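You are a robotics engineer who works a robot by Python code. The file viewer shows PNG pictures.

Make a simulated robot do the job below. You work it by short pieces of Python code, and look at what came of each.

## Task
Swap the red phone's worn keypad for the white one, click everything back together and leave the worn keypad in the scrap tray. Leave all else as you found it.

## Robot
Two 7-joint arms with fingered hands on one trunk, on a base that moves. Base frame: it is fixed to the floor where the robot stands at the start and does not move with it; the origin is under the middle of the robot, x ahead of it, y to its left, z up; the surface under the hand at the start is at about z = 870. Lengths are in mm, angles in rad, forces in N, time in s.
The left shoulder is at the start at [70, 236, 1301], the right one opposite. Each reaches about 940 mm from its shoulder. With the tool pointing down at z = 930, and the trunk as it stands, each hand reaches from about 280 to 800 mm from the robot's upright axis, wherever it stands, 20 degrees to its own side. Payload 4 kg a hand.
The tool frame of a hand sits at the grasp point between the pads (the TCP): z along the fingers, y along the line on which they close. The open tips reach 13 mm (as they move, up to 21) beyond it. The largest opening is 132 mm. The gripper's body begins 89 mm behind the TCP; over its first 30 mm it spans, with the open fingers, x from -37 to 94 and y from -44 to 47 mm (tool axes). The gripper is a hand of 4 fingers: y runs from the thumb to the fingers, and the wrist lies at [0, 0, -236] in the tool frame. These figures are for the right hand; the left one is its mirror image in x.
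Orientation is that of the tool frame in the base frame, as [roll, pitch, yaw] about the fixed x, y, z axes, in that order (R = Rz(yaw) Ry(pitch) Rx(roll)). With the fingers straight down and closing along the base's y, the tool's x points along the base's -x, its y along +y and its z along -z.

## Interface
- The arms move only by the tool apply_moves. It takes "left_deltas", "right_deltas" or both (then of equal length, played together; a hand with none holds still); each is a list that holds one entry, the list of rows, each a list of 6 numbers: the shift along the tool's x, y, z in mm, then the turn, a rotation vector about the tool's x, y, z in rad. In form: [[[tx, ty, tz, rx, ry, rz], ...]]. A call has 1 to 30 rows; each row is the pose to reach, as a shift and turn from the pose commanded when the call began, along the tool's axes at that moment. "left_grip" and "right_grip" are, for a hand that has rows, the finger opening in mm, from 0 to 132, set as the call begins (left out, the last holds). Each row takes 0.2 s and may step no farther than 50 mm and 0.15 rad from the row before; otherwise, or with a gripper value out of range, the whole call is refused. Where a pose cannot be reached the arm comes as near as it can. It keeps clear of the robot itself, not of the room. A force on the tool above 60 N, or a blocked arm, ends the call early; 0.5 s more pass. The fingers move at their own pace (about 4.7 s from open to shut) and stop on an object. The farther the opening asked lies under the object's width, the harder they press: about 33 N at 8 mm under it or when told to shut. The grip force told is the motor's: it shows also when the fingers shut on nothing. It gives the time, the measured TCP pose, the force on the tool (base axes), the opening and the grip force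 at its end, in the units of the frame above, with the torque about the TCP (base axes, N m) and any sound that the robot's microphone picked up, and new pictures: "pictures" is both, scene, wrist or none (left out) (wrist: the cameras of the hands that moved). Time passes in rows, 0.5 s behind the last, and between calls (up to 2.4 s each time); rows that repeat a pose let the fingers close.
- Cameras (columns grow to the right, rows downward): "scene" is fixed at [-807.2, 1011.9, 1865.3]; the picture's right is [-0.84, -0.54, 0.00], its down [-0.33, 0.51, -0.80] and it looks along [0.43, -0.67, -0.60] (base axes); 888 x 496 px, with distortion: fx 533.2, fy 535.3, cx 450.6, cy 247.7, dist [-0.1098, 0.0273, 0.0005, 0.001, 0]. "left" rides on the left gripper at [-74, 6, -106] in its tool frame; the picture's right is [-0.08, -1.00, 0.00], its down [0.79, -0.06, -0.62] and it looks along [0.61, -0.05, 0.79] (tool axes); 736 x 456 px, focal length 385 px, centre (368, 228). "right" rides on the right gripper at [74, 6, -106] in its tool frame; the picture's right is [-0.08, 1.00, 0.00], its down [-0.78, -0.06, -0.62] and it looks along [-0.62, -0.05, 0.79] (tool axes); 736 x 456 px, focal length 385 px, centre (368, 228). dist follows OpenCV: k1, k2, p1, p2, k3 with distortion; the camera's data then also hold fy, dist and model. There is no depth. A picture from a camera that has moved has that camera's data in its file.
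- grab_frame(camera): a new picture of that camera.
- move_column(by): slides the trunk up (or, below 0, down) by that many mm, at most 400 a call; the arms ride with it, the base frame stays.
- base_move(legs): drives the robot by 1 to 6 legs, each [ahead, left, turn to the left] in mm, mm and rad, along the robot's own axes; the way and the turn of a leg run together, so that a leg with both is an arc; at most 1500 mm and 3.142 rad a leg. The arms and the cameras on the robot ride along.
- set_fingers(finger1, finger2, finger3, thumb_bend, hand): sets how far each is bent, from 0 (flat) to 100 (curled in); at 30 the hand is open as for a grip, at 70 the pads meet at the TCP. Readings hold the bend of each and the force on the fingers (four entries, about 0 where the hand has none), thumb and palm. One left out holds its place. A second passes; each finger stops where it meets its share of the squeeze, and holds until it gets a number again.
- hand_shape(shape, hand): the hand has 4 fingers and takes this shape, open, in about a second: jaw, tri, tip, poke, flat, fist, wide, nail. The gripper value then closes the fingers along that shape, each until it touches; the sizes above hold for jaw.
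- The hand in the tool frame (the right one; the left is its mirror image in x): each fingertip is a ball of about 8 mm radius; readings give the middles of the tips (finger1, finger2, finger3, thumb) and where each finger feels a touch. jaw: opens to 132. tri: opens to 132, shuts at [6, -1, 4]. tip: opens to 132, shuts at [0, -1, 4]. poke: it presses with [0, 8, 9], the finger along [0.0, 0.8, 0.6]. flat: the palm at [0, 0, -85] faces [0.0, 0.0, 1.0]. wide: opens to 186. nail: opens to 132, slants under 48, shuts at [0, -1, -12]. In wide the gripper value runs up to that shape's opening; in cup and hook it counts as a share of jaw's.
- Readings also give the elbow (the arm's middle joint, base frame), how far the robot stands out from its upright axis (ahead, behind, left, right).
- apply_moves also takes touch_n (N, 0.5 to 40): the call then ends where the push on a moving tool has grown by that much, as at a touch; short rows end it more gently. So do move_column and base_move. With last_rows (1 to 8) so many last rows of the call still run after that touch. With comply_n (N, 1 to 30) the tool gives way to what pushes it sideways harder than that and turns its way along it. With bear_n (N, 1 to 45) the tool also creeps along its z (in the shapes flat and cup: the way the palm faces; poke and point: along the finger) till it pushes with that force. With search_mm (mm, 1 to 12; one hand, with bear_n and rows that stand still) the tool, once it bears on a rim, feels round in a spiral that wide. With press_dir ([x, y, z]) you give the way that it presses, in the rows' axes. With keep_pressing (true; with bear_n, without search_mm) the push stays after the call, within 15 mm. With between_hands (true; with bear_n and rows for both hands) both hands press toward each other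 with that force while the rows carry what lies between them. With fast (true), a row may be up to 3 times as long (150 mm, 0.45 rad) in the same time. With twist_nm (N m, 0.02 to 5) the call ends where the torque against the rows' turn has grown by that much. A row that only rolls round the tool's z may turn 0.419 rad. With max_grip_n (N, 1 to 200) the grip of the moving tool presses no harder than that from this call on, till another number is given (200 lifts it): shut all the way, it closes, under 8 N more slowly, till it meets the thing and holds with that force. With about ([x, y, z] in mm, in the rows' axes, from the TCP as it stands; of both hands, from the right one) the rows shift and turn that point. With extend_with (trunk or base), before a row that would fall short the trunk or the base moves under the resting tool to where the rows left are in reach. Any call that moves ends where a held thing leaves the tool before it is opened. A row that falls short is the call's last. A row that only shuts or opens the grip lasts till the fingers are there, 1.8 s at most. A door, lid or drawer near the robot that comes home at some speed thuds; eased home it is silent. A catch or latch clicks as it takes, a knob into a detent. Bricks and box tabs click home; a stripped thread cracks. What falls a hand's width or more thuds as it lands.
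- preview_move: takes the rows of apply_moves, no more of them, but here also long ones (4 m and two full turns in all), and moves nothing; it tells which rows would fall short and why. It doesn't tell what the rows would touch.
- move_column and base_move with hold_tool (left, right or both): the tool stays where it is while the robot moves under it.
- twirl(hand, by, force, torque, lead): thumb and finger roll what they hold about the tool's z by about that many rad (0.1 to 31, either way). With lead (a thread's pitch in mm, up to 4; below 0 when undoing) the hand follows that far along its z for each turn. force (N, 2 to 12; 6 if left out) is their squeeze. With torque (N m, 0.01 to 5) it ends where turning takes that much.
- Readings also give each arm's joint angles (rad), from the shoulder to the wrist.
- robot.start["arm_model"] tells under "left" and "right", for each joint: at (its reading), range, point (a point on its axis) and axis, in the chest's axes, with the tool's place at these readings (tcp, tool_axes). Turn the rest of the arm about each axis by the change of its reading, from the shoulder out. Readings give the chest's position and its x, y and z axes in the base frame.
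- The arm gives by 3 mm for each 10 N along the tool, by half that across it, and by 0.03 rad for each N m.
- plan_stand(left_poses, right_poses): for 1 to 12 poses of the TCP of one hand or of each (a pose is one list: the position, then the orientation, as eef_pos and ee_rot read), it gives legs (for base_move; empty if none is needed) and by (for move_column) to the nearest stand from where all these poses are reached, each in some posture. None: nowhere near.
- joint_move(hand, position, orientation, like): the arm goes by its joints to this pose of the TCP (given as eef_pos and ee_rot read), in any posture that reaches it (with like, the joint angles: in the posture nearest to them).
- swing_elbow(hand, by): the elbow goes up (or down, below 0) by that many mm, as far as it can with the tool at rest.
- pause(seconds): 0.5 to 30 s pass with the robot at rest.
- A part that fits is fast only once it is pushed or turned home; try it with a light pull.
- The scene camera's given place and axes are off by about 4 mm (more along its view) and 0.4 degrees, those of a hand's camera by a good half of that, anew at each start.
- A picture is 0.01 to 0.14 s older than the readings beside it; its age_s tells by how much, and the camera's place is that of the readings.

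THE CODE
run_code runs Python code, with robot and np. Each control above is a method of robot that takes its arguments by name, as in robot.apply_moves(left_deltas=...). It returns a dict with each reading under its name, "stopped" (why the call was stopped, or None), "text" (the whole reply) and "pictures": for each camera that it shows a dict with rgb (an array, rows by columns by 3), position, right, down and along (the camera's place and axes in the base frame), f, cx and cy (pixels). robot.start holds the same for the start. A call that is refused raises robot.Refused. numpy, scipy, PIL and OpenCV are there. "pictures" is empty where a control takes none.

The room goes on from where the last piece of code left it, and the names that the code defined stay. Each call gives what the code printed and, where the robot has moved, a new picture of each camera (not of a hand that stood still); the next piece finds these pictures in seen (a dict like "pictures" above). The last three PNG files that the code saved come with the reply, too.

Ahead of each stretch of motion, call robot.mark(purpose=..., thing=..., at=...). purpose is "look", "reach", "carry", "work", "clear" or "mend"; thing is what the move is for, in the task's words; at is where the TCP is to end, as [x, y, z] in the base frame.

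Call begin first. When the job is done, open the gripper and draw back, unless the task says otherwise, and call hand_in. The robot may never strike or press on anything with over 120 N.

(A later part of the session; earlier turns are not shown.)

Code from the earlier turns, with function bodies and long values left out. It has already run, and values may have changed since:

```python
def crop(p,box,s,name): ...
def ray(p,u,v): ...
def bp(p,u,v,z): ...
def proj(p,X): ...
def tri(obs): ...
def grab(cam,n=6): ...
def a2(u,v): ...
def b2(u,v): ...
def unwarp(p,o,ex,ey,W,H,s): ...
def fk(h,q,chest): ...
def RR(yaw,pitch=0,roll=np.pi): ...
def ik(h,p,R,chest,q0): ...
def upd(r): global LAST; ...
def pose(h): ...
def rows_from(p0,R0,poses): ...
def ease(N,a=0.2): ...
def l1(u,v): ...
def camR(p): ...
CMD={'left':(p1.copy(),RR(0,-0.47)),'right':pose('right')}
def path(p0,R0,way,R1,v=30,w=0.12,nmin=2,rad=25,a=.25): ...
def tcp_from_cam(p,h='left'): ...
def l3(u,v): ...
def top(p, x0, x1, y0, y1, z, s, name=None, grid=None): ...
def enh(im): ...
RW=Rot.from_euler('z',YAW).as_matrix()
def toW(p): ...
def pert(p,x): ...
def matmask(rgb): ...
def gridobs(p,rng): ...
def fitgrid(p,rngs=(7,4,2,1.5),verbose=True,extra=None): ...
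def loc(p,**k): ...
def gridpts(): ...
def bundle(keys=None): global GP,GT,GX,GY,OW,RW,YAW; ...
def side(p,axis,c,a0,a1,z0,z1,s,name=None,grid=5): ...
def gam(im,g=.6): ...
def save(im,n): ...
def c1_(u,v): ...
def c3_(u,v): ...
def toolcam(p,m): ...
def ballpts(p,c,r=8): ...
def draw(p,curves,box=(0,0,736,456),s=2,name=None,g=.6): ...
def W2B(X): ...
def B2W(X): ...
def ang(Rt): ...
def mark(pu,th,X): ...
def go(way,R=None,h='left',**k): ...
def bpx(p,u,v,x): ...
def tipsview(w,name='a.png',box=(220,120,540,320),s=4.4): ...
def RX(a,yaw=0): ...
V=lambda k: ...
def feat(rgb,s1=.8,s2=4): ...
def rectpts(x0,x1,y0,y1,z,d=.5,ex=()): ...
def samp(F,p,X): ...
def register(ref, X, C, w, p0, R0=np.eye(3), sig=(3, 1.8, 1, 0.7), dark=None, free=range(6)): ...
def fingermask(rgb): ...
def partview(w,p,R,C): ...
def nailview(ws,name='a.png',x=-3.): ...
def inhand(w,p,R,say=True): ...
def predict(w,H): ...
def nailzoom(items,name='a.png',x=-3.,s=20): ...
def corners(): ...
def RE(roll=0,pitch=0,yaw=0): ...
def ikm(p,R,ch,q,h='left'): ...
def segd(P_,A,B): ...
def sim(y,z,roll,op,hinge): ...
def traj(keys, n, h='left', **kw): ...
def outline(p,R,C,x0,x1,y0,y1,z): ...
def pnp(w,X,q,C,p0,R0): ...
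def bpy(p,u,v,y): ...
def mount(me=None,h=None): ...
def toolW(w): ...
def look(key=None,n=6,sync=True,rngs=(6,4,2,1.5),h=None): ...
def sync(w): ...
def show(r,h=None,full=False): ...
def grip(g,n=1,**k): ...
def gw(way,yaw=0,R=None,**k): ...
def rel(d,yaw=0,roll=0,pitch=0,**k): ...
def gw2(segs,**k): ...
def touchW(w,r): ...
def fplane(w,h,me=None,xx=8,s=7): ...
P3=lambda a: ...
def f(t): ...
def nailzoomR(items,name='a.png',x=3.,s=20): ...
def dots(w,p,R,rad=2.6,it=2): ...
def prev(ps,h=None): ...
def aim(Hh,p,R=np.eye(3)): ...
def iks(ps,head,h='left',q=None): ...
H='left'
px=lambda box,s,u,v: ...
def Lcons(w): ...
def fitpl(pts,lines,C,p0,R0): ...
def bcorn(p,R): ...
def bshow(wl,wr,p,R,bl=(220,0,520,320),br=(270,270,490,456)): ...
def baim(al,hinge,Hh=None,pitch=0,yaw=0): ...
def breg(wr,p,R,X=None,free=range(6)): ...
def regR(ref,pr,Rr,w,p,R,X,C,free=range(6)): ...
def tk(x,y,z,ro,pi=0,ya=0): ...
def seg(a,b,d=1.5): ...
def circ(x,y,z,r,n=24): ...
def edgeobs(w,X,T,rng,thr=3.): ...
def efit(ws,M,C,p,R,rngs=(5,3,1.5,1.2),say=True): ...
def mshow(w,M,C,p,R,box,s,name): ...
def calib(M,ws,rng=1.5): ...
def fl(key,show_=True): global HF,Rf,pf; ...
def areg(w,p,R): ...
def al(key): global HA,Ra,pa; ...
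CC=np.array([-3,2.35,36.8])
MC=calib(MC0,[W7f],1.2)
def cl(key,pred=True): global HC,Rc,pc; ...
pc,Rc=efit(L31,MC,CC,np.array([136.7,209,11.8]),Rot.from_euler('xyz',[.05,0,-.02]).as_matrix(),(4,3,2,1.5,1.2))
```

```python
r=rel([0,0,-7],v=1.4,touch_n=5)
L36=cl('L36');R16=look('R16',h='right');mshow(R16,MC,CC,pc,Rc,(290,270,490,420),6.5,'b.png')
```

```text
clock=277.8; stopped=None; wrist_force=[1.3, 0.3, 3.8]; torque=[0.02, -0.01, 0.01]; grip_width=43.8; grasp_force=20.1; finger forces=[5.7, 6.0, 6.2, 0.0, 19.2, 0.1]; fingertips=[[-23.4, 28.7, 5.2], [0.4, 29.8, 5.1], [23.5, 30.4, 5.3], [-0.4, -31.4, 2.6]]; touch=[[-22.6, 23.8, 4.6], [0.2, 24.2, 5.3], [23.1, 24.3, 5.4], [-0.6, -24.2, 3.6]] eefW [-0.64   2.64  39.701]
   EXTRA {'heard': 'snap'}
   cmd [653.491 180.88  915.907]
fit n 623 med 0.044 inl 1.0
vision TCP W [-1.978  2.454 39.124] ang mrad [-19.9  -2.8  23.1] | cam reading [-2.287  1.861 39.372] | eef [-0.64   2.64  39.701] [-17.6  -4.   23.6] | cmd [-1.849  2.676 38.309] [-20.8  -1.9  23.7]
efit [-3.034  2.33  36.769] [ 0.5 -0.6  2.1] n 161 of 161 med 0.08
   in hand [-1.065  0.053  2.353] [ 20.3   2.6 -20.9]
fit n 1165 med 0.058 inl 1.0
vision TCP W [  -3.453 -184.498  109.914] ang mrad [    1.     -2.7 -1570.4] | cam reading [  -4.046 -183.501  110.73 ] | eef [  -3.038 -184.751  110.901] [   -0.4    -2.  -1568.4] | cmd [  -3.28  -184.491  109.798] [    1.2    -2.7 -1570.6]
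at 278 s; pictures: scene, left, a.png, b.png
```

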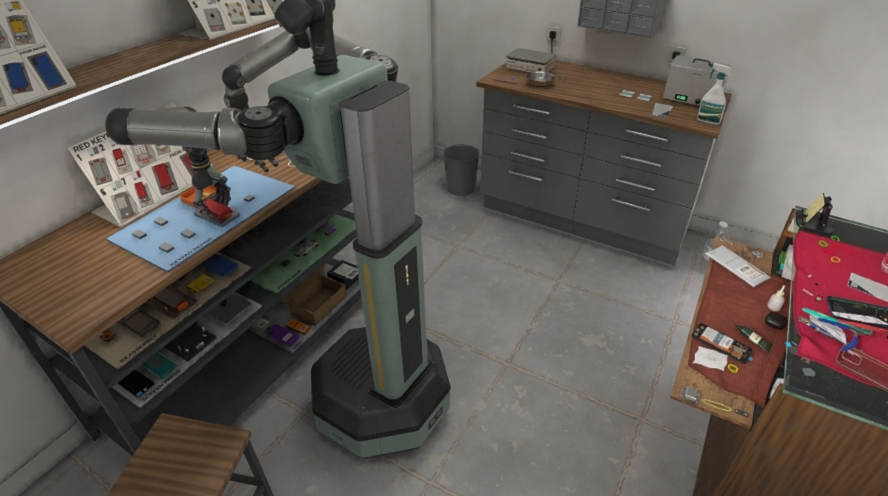

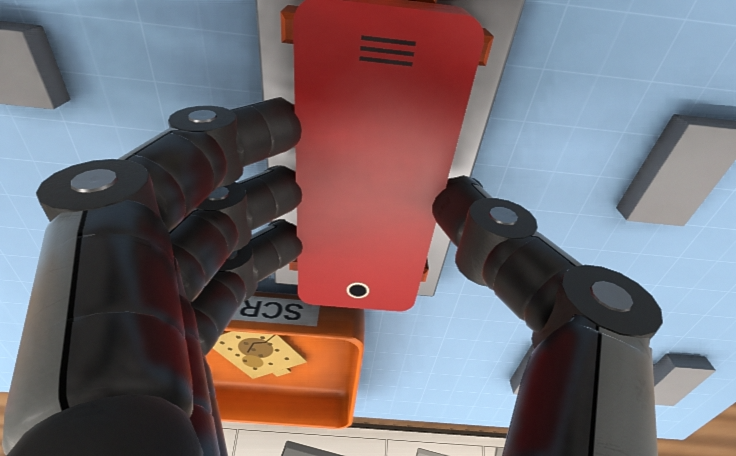

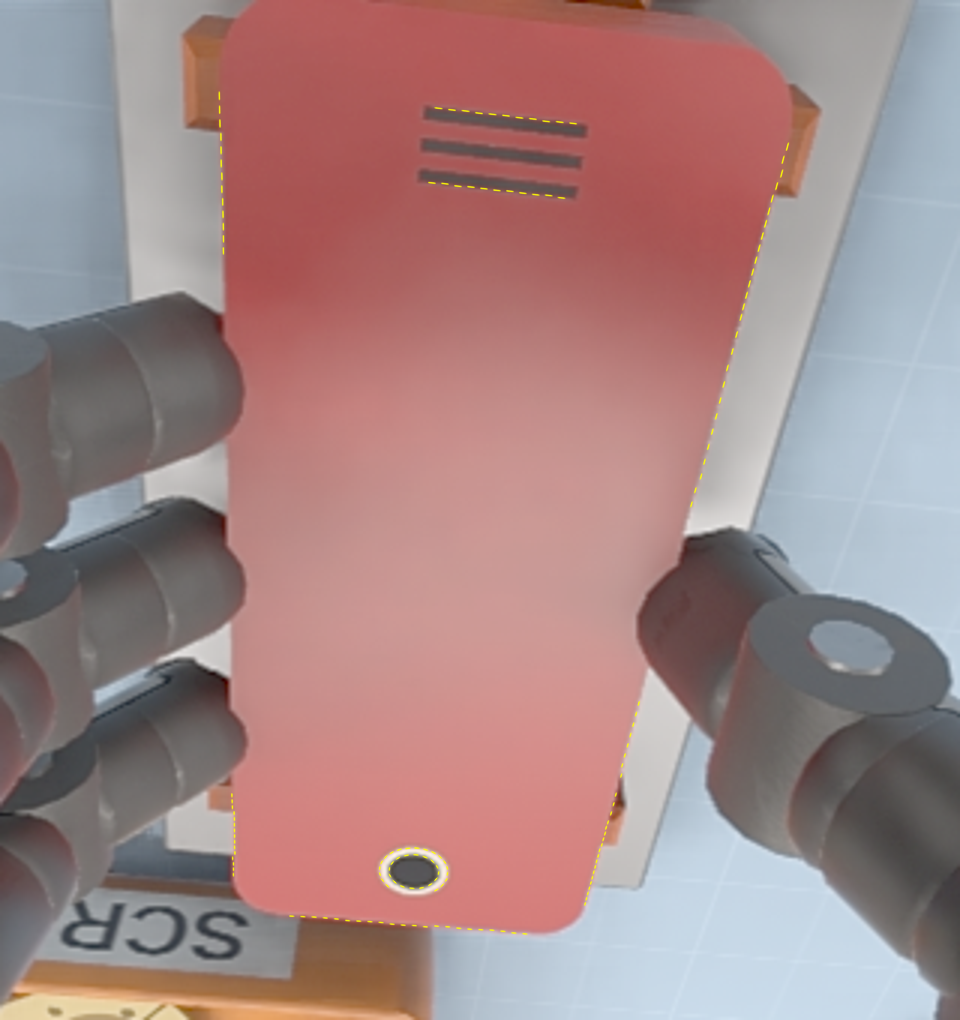

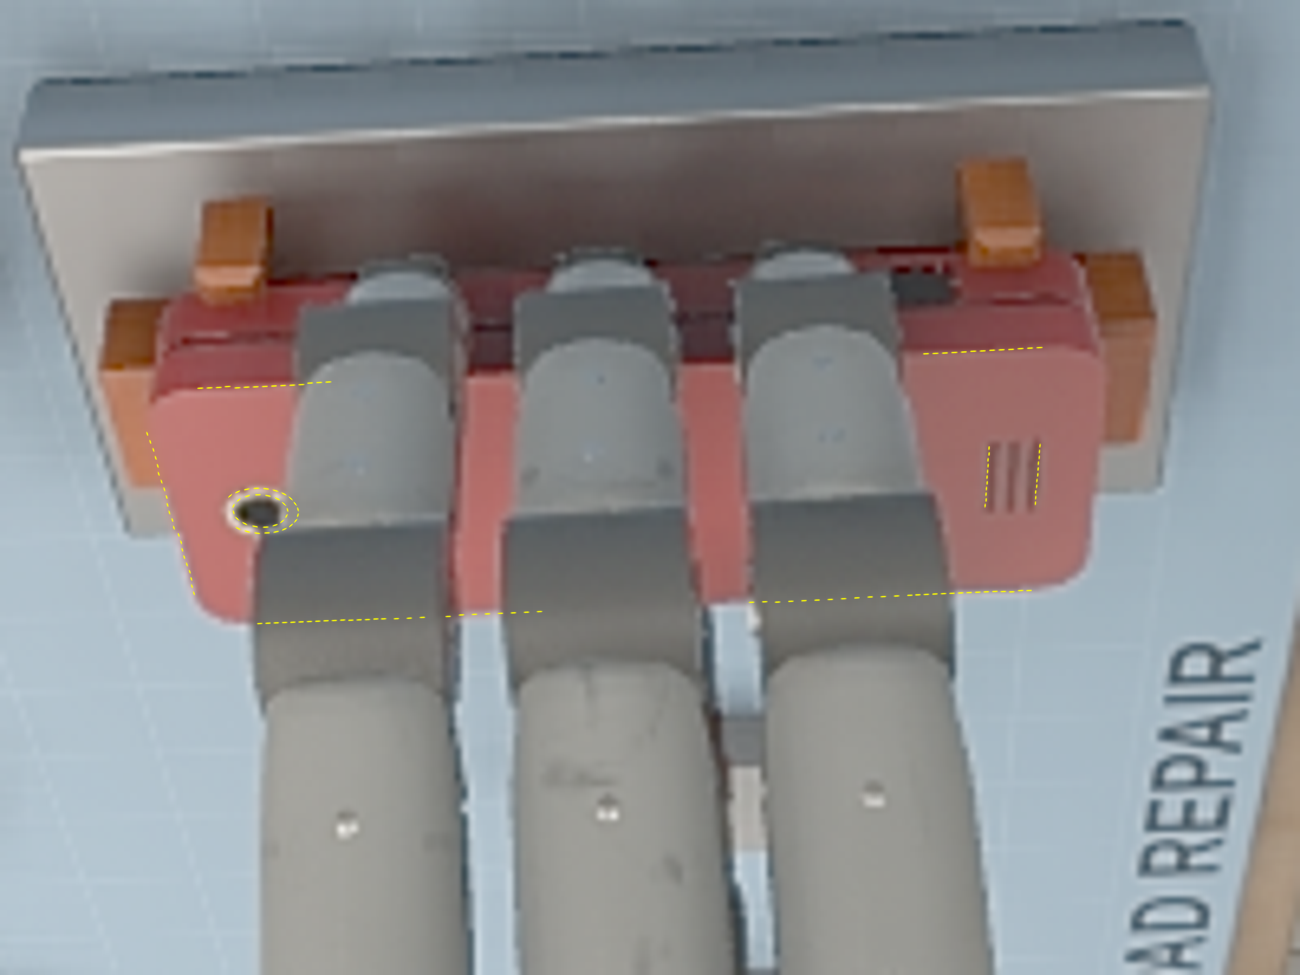

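```python
mark('work','red back cover',[-2,2.5,40])
r=rel([0,0,2.5],nmin=3,hold=2)
L37=cl('L37',False)
```

```text
clock=278.9; stopped=None; wrist_force=[-0.5, 0.1, -3.1]; mean force=[0.66, -0.49, -1.74]; torque=[0.05, -0.02, -0.04]; grip_width=43.8; grasp_force=20.2; finger forces=[6.0, 6.3, 6.4, 0.0, 18.1, 0.0]; fingertips=[[-23.4, 28.7, 5.2], [0.4, 29.8, 5.1], [23.5, 30.4, 5.3], [-0.4, -31.4, 2.6]]; touch=[[-22.9, 23.9, 4.1], [0.0, 24.3, 5.2], [22.5, 24.3, 4.6], [-0.2, -23.7, 4.3]] eefW [-0.835  2.749 39.901]
   cmd [653.372 180.652 919.222]
fit n 623 med 0.048 inl 1.0
vision TCP W [-1.961  2.502 39.749] ang mrad [-19.5  -1.4  23. ] | cam reading [-1.123  2.939 40.314] | eef [-0.835  2.749 39.901] [-17.6  -2.   23.6] | cmd [-1.978  2.454 41.624] [-19.9  -2.8  23.1]
efit [-3.039  2.363 36.817] [-2.1 -0.8  1.8] n 160 of 161 med 0.08
   in hand [-1.085  0.057  2.931] [ 17.3   1.  -21.2]
at 279 s; pictures: scene, a.png
```

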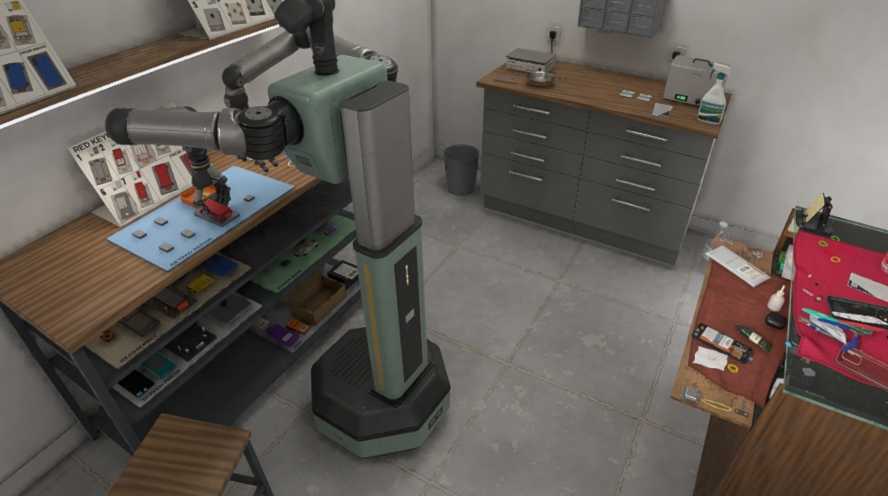

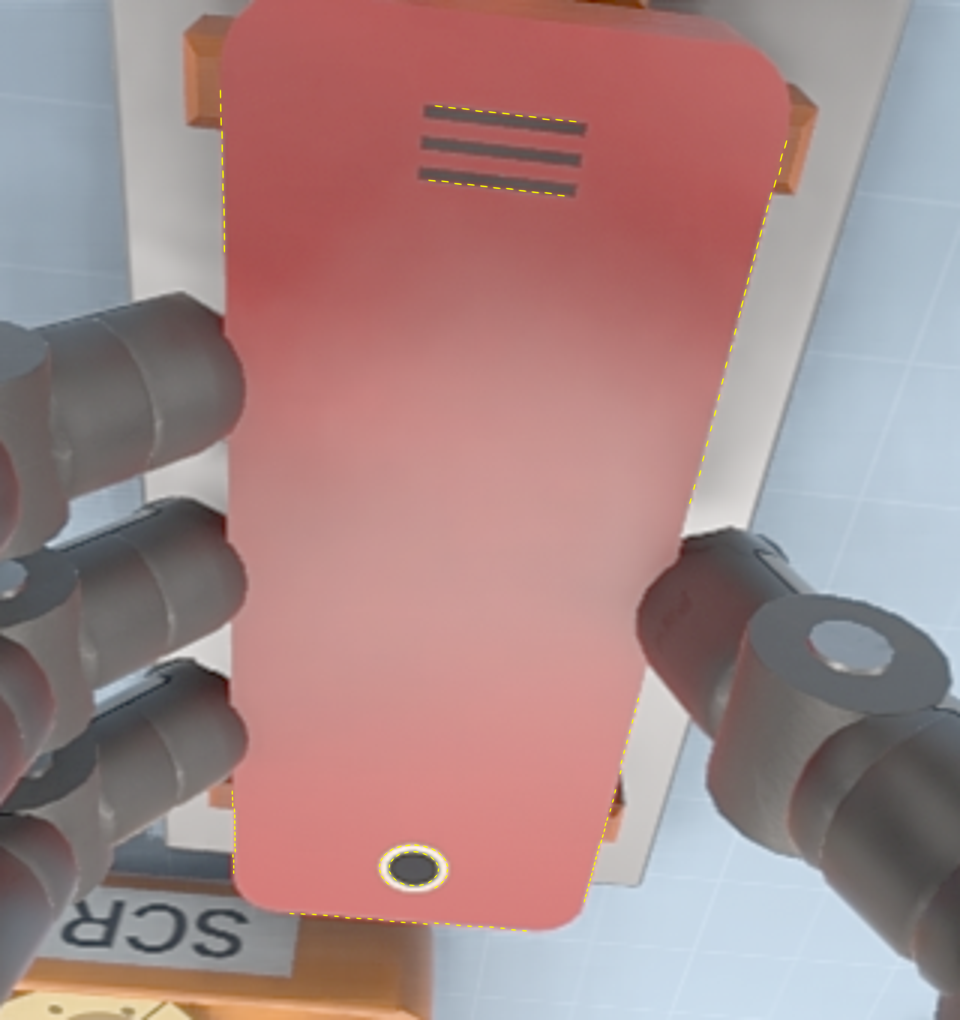

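```python
mark('clear','red back cover',[-20,70,180])
grip(70,1)
p0=B2W(CMD[H][0]);R0=RW.T@CMD[H][1]
r=gw2([([p0+[0,0,50],[-20,70,180]],0,20)],grip=110,hold=0)
L38=look('L38');R17=look('R17',h='right')
efit(L38,MC,CC,CC.copy(),np.eye(3),(1.5,1.2));efit(R17,MC,CC,CC.copy(),np.eye(3),(1.5,1.2))
draw(R17,[],(80,190,520,456),3.2,'a.png',g=.7)
save(np.hstack([gam(top(w,-90,200,-130,70,30,3.2,grid=20),.7) for w in(V('3'),L38)]),'b.png')
```

```text
clock=280.3; stopped=None; wrist_force=[0.5, 0.8, -0.1]; mean force=[0.03, -0.38, -0.61]; torque=[-0.02, 0.0, -0.01]; grip_width=68.2; grasp_force=0.1; finger forces=[0.0, 0.0, 0.0, 0.0, 0.0, 0.1]; fingertips=[[-22.7, 41.8, 5.1], [-0.3, 41.6, 5.2], [22.5, 43.2, 5.5], [0.0, -43.9, 2.0]] eefW [-2.796  3.641 40.701]
clock=282.9; stopped=None; wrist_force=[0.4, 0.2, -0.1]; torque=[-0.02, -0.04, 0.03]; grip_width=108.8; grasp_force=0.0; finger forces=[0.0, 0.1, 0.1, 0.0, 0.0, 0.0]; fingertips=[[-22.6, 62.6, 4.1], [0.0, 61.6, 4.9], [23.7, 63.0, 5.1], [0.6, -64.8, 3.7]] eefW [-17.742  69.806 181.101]
fit n 1209 med 0.085 inl 0.99
vision TCP W [-19.169  69.178 181.168] ang mrad [-0.3  1.  -3.4] | cam reading [-18.825  69.621 181.507] | eef [-17.742  69.806 181.101] [-0.4  3.  -3.4] | cmd [-20.  70. 180.] [ 0.  0. -0.]
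fit n 1433 med 0.068 inl 1.0
vision TCP W [  -3.172 -184.047  109.727] ang mrad [    0.7    -3.2 -1570.4] | cam reading [  -3.663 -182.979  110.487] | eef [  -2.715 -184.265  110.601] [   -1.6    -3.  -1568.4] | cmd [  -3.453 -184.498  109.914] [    1.     -2.7 -1570.4]
efit [-3.358  2.858 38.523] [18.   0.1  0.6] n 124 of 161 med 0.17
efit [-3.054  2.845 36.344] [ 0.1 -2.6 -1.7] n 142 of 161 med 0.16
at 283 s; pictures: scene, left, a.png, b.png
```

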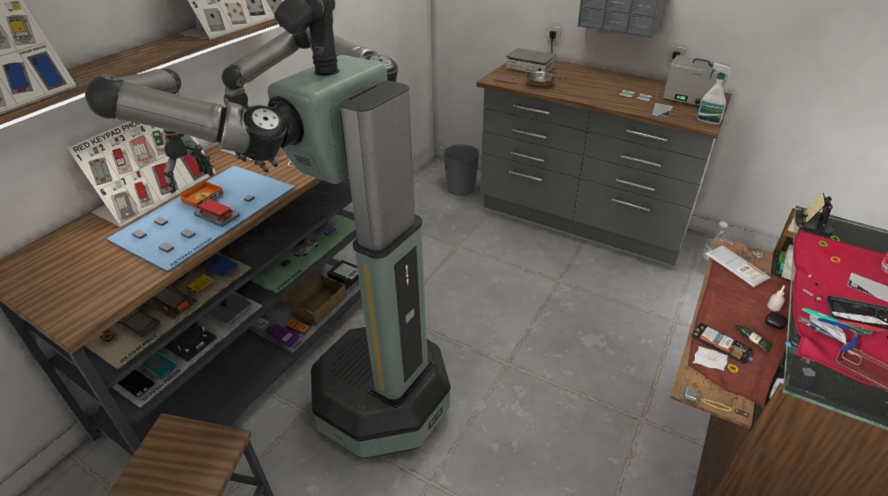

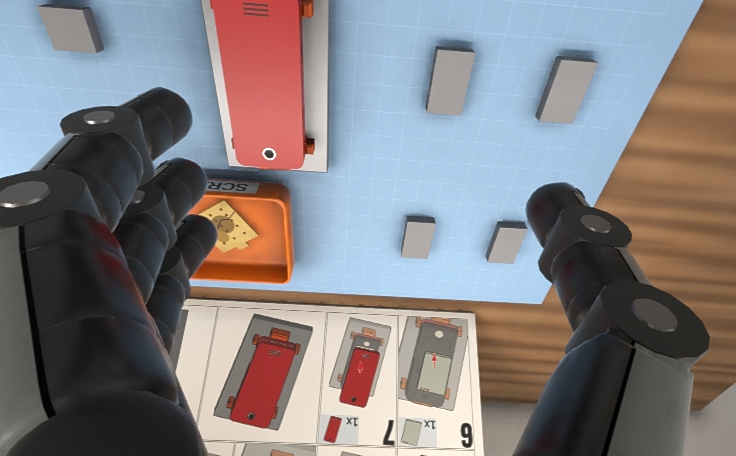

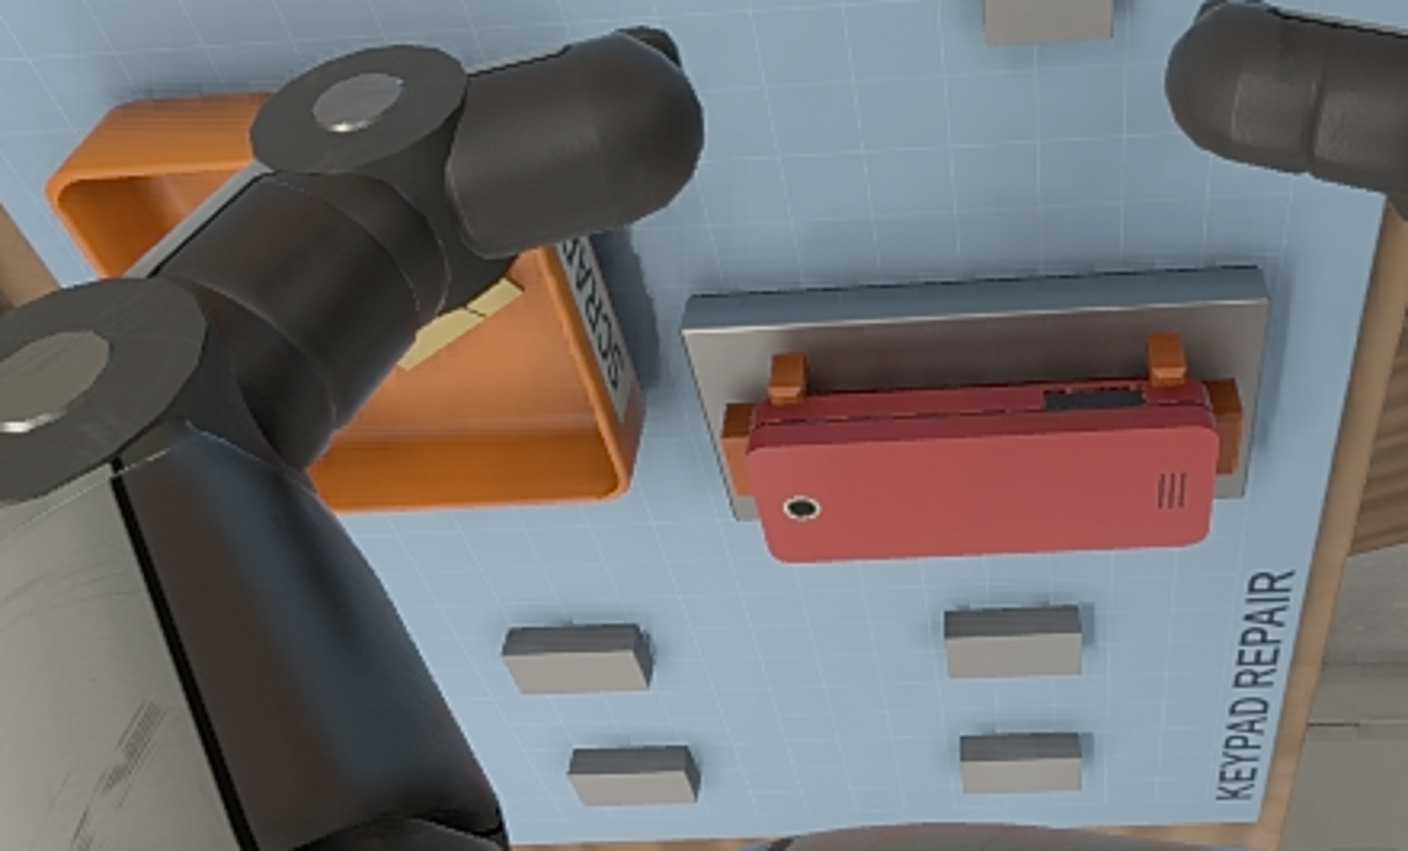

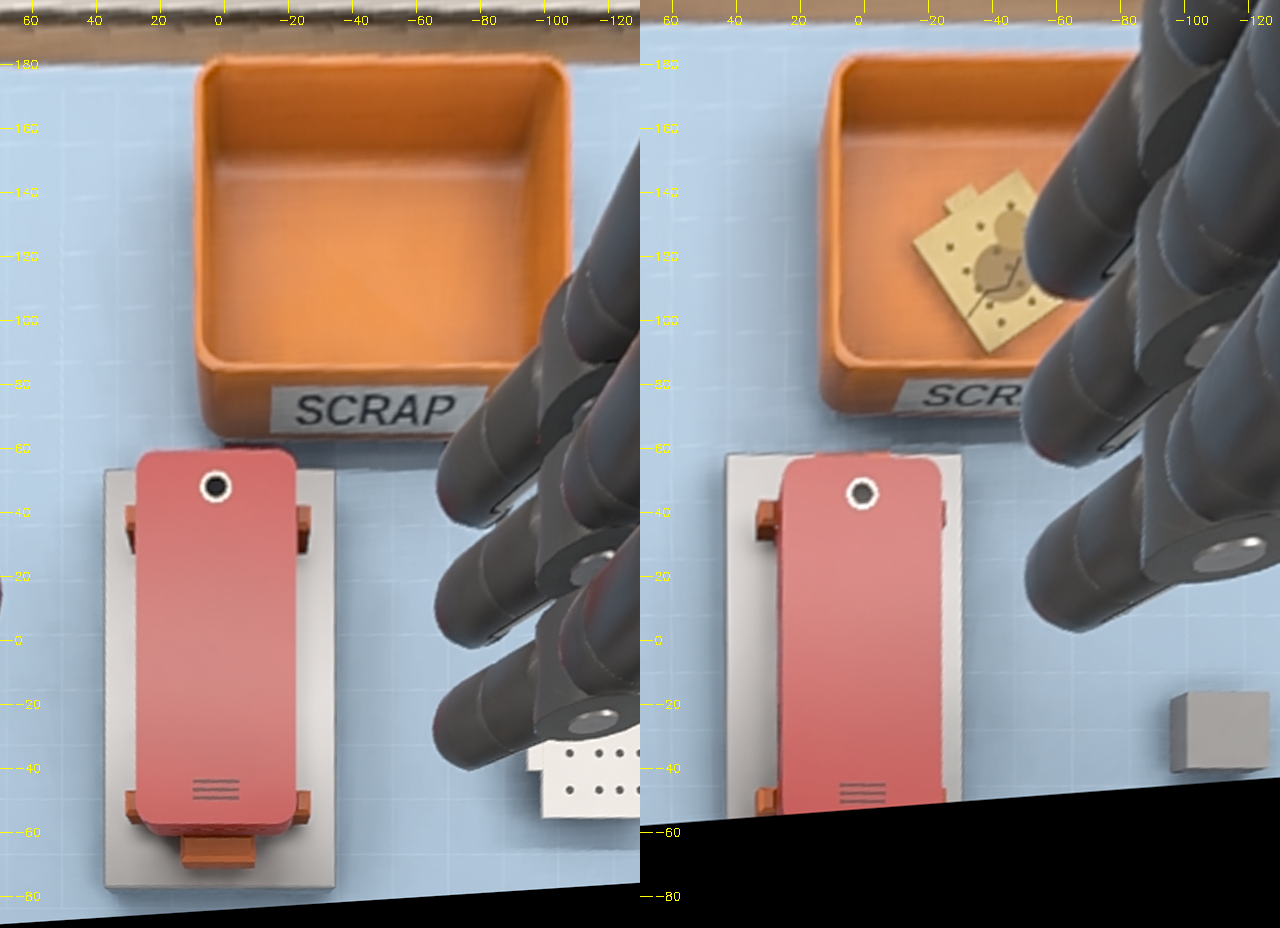

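```python
Mi=[(a,b) for a,b in MC if abs(a[1]-2.3)<12 and a[0]<50]
efit([L38,R17],[Mi,MC],CC,CC.copy(),np.eye(3),(1.5,1.2,1))
a=gam(side(V('1'),'y',26.4,-70,65,15,45,10),.6);b=gam(side(V('R0'),'y',-21.6,-70,65,15,45,10),.6);c=gam(side(R17,'y',-21.6,-70,65,15,45,10),.6)
save(np.vstack([a,b,c]),'a.png')
```

```text
efit [-3.053  2.435 36.618] [-0.7  0.4  2. ] n 180 of 218 med 0.19
at 283 s; pictures: a.png
```

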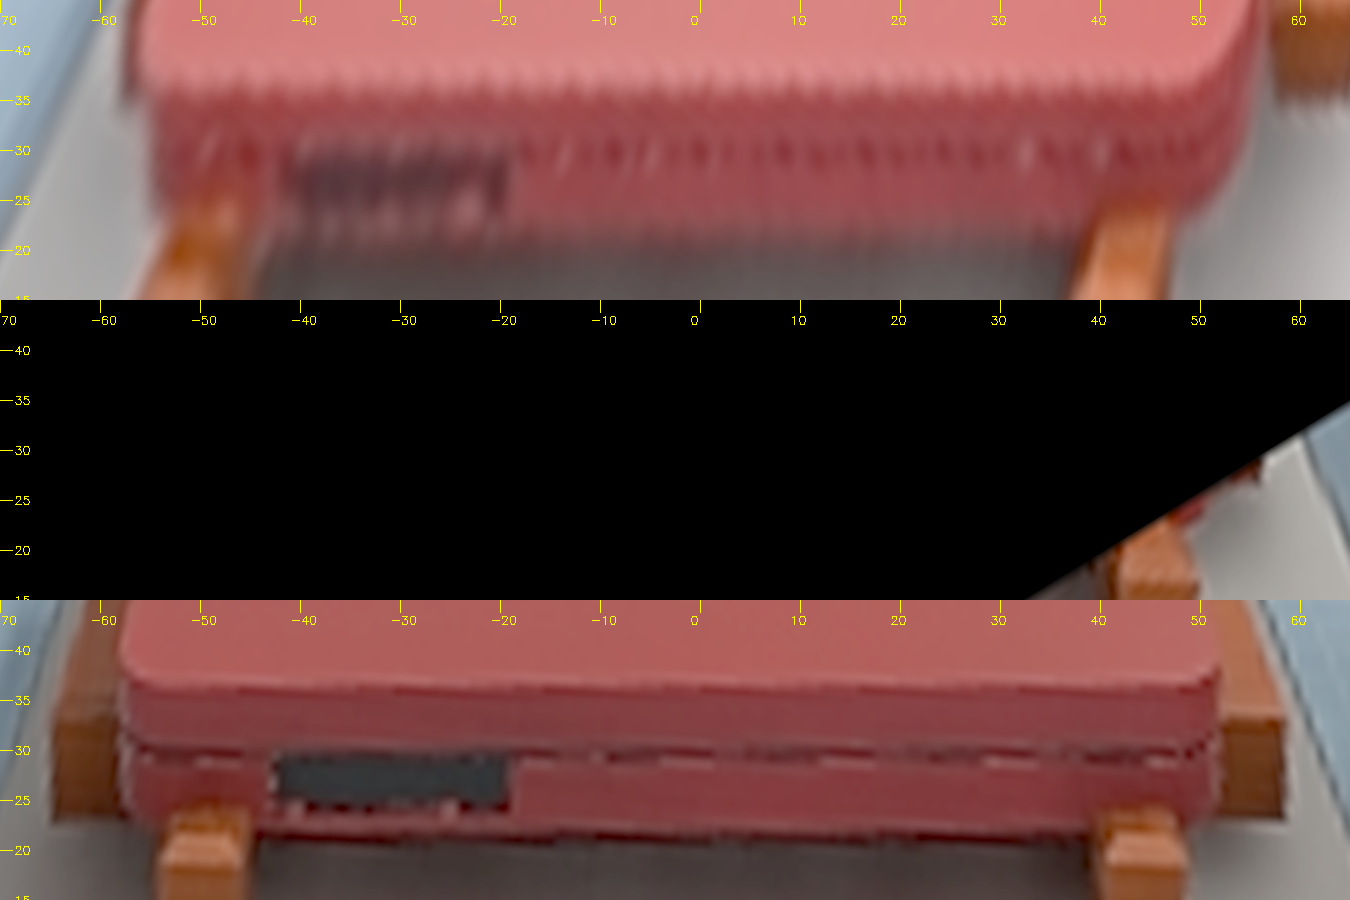

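Request:
hand_in()

```text
Handed in.
```

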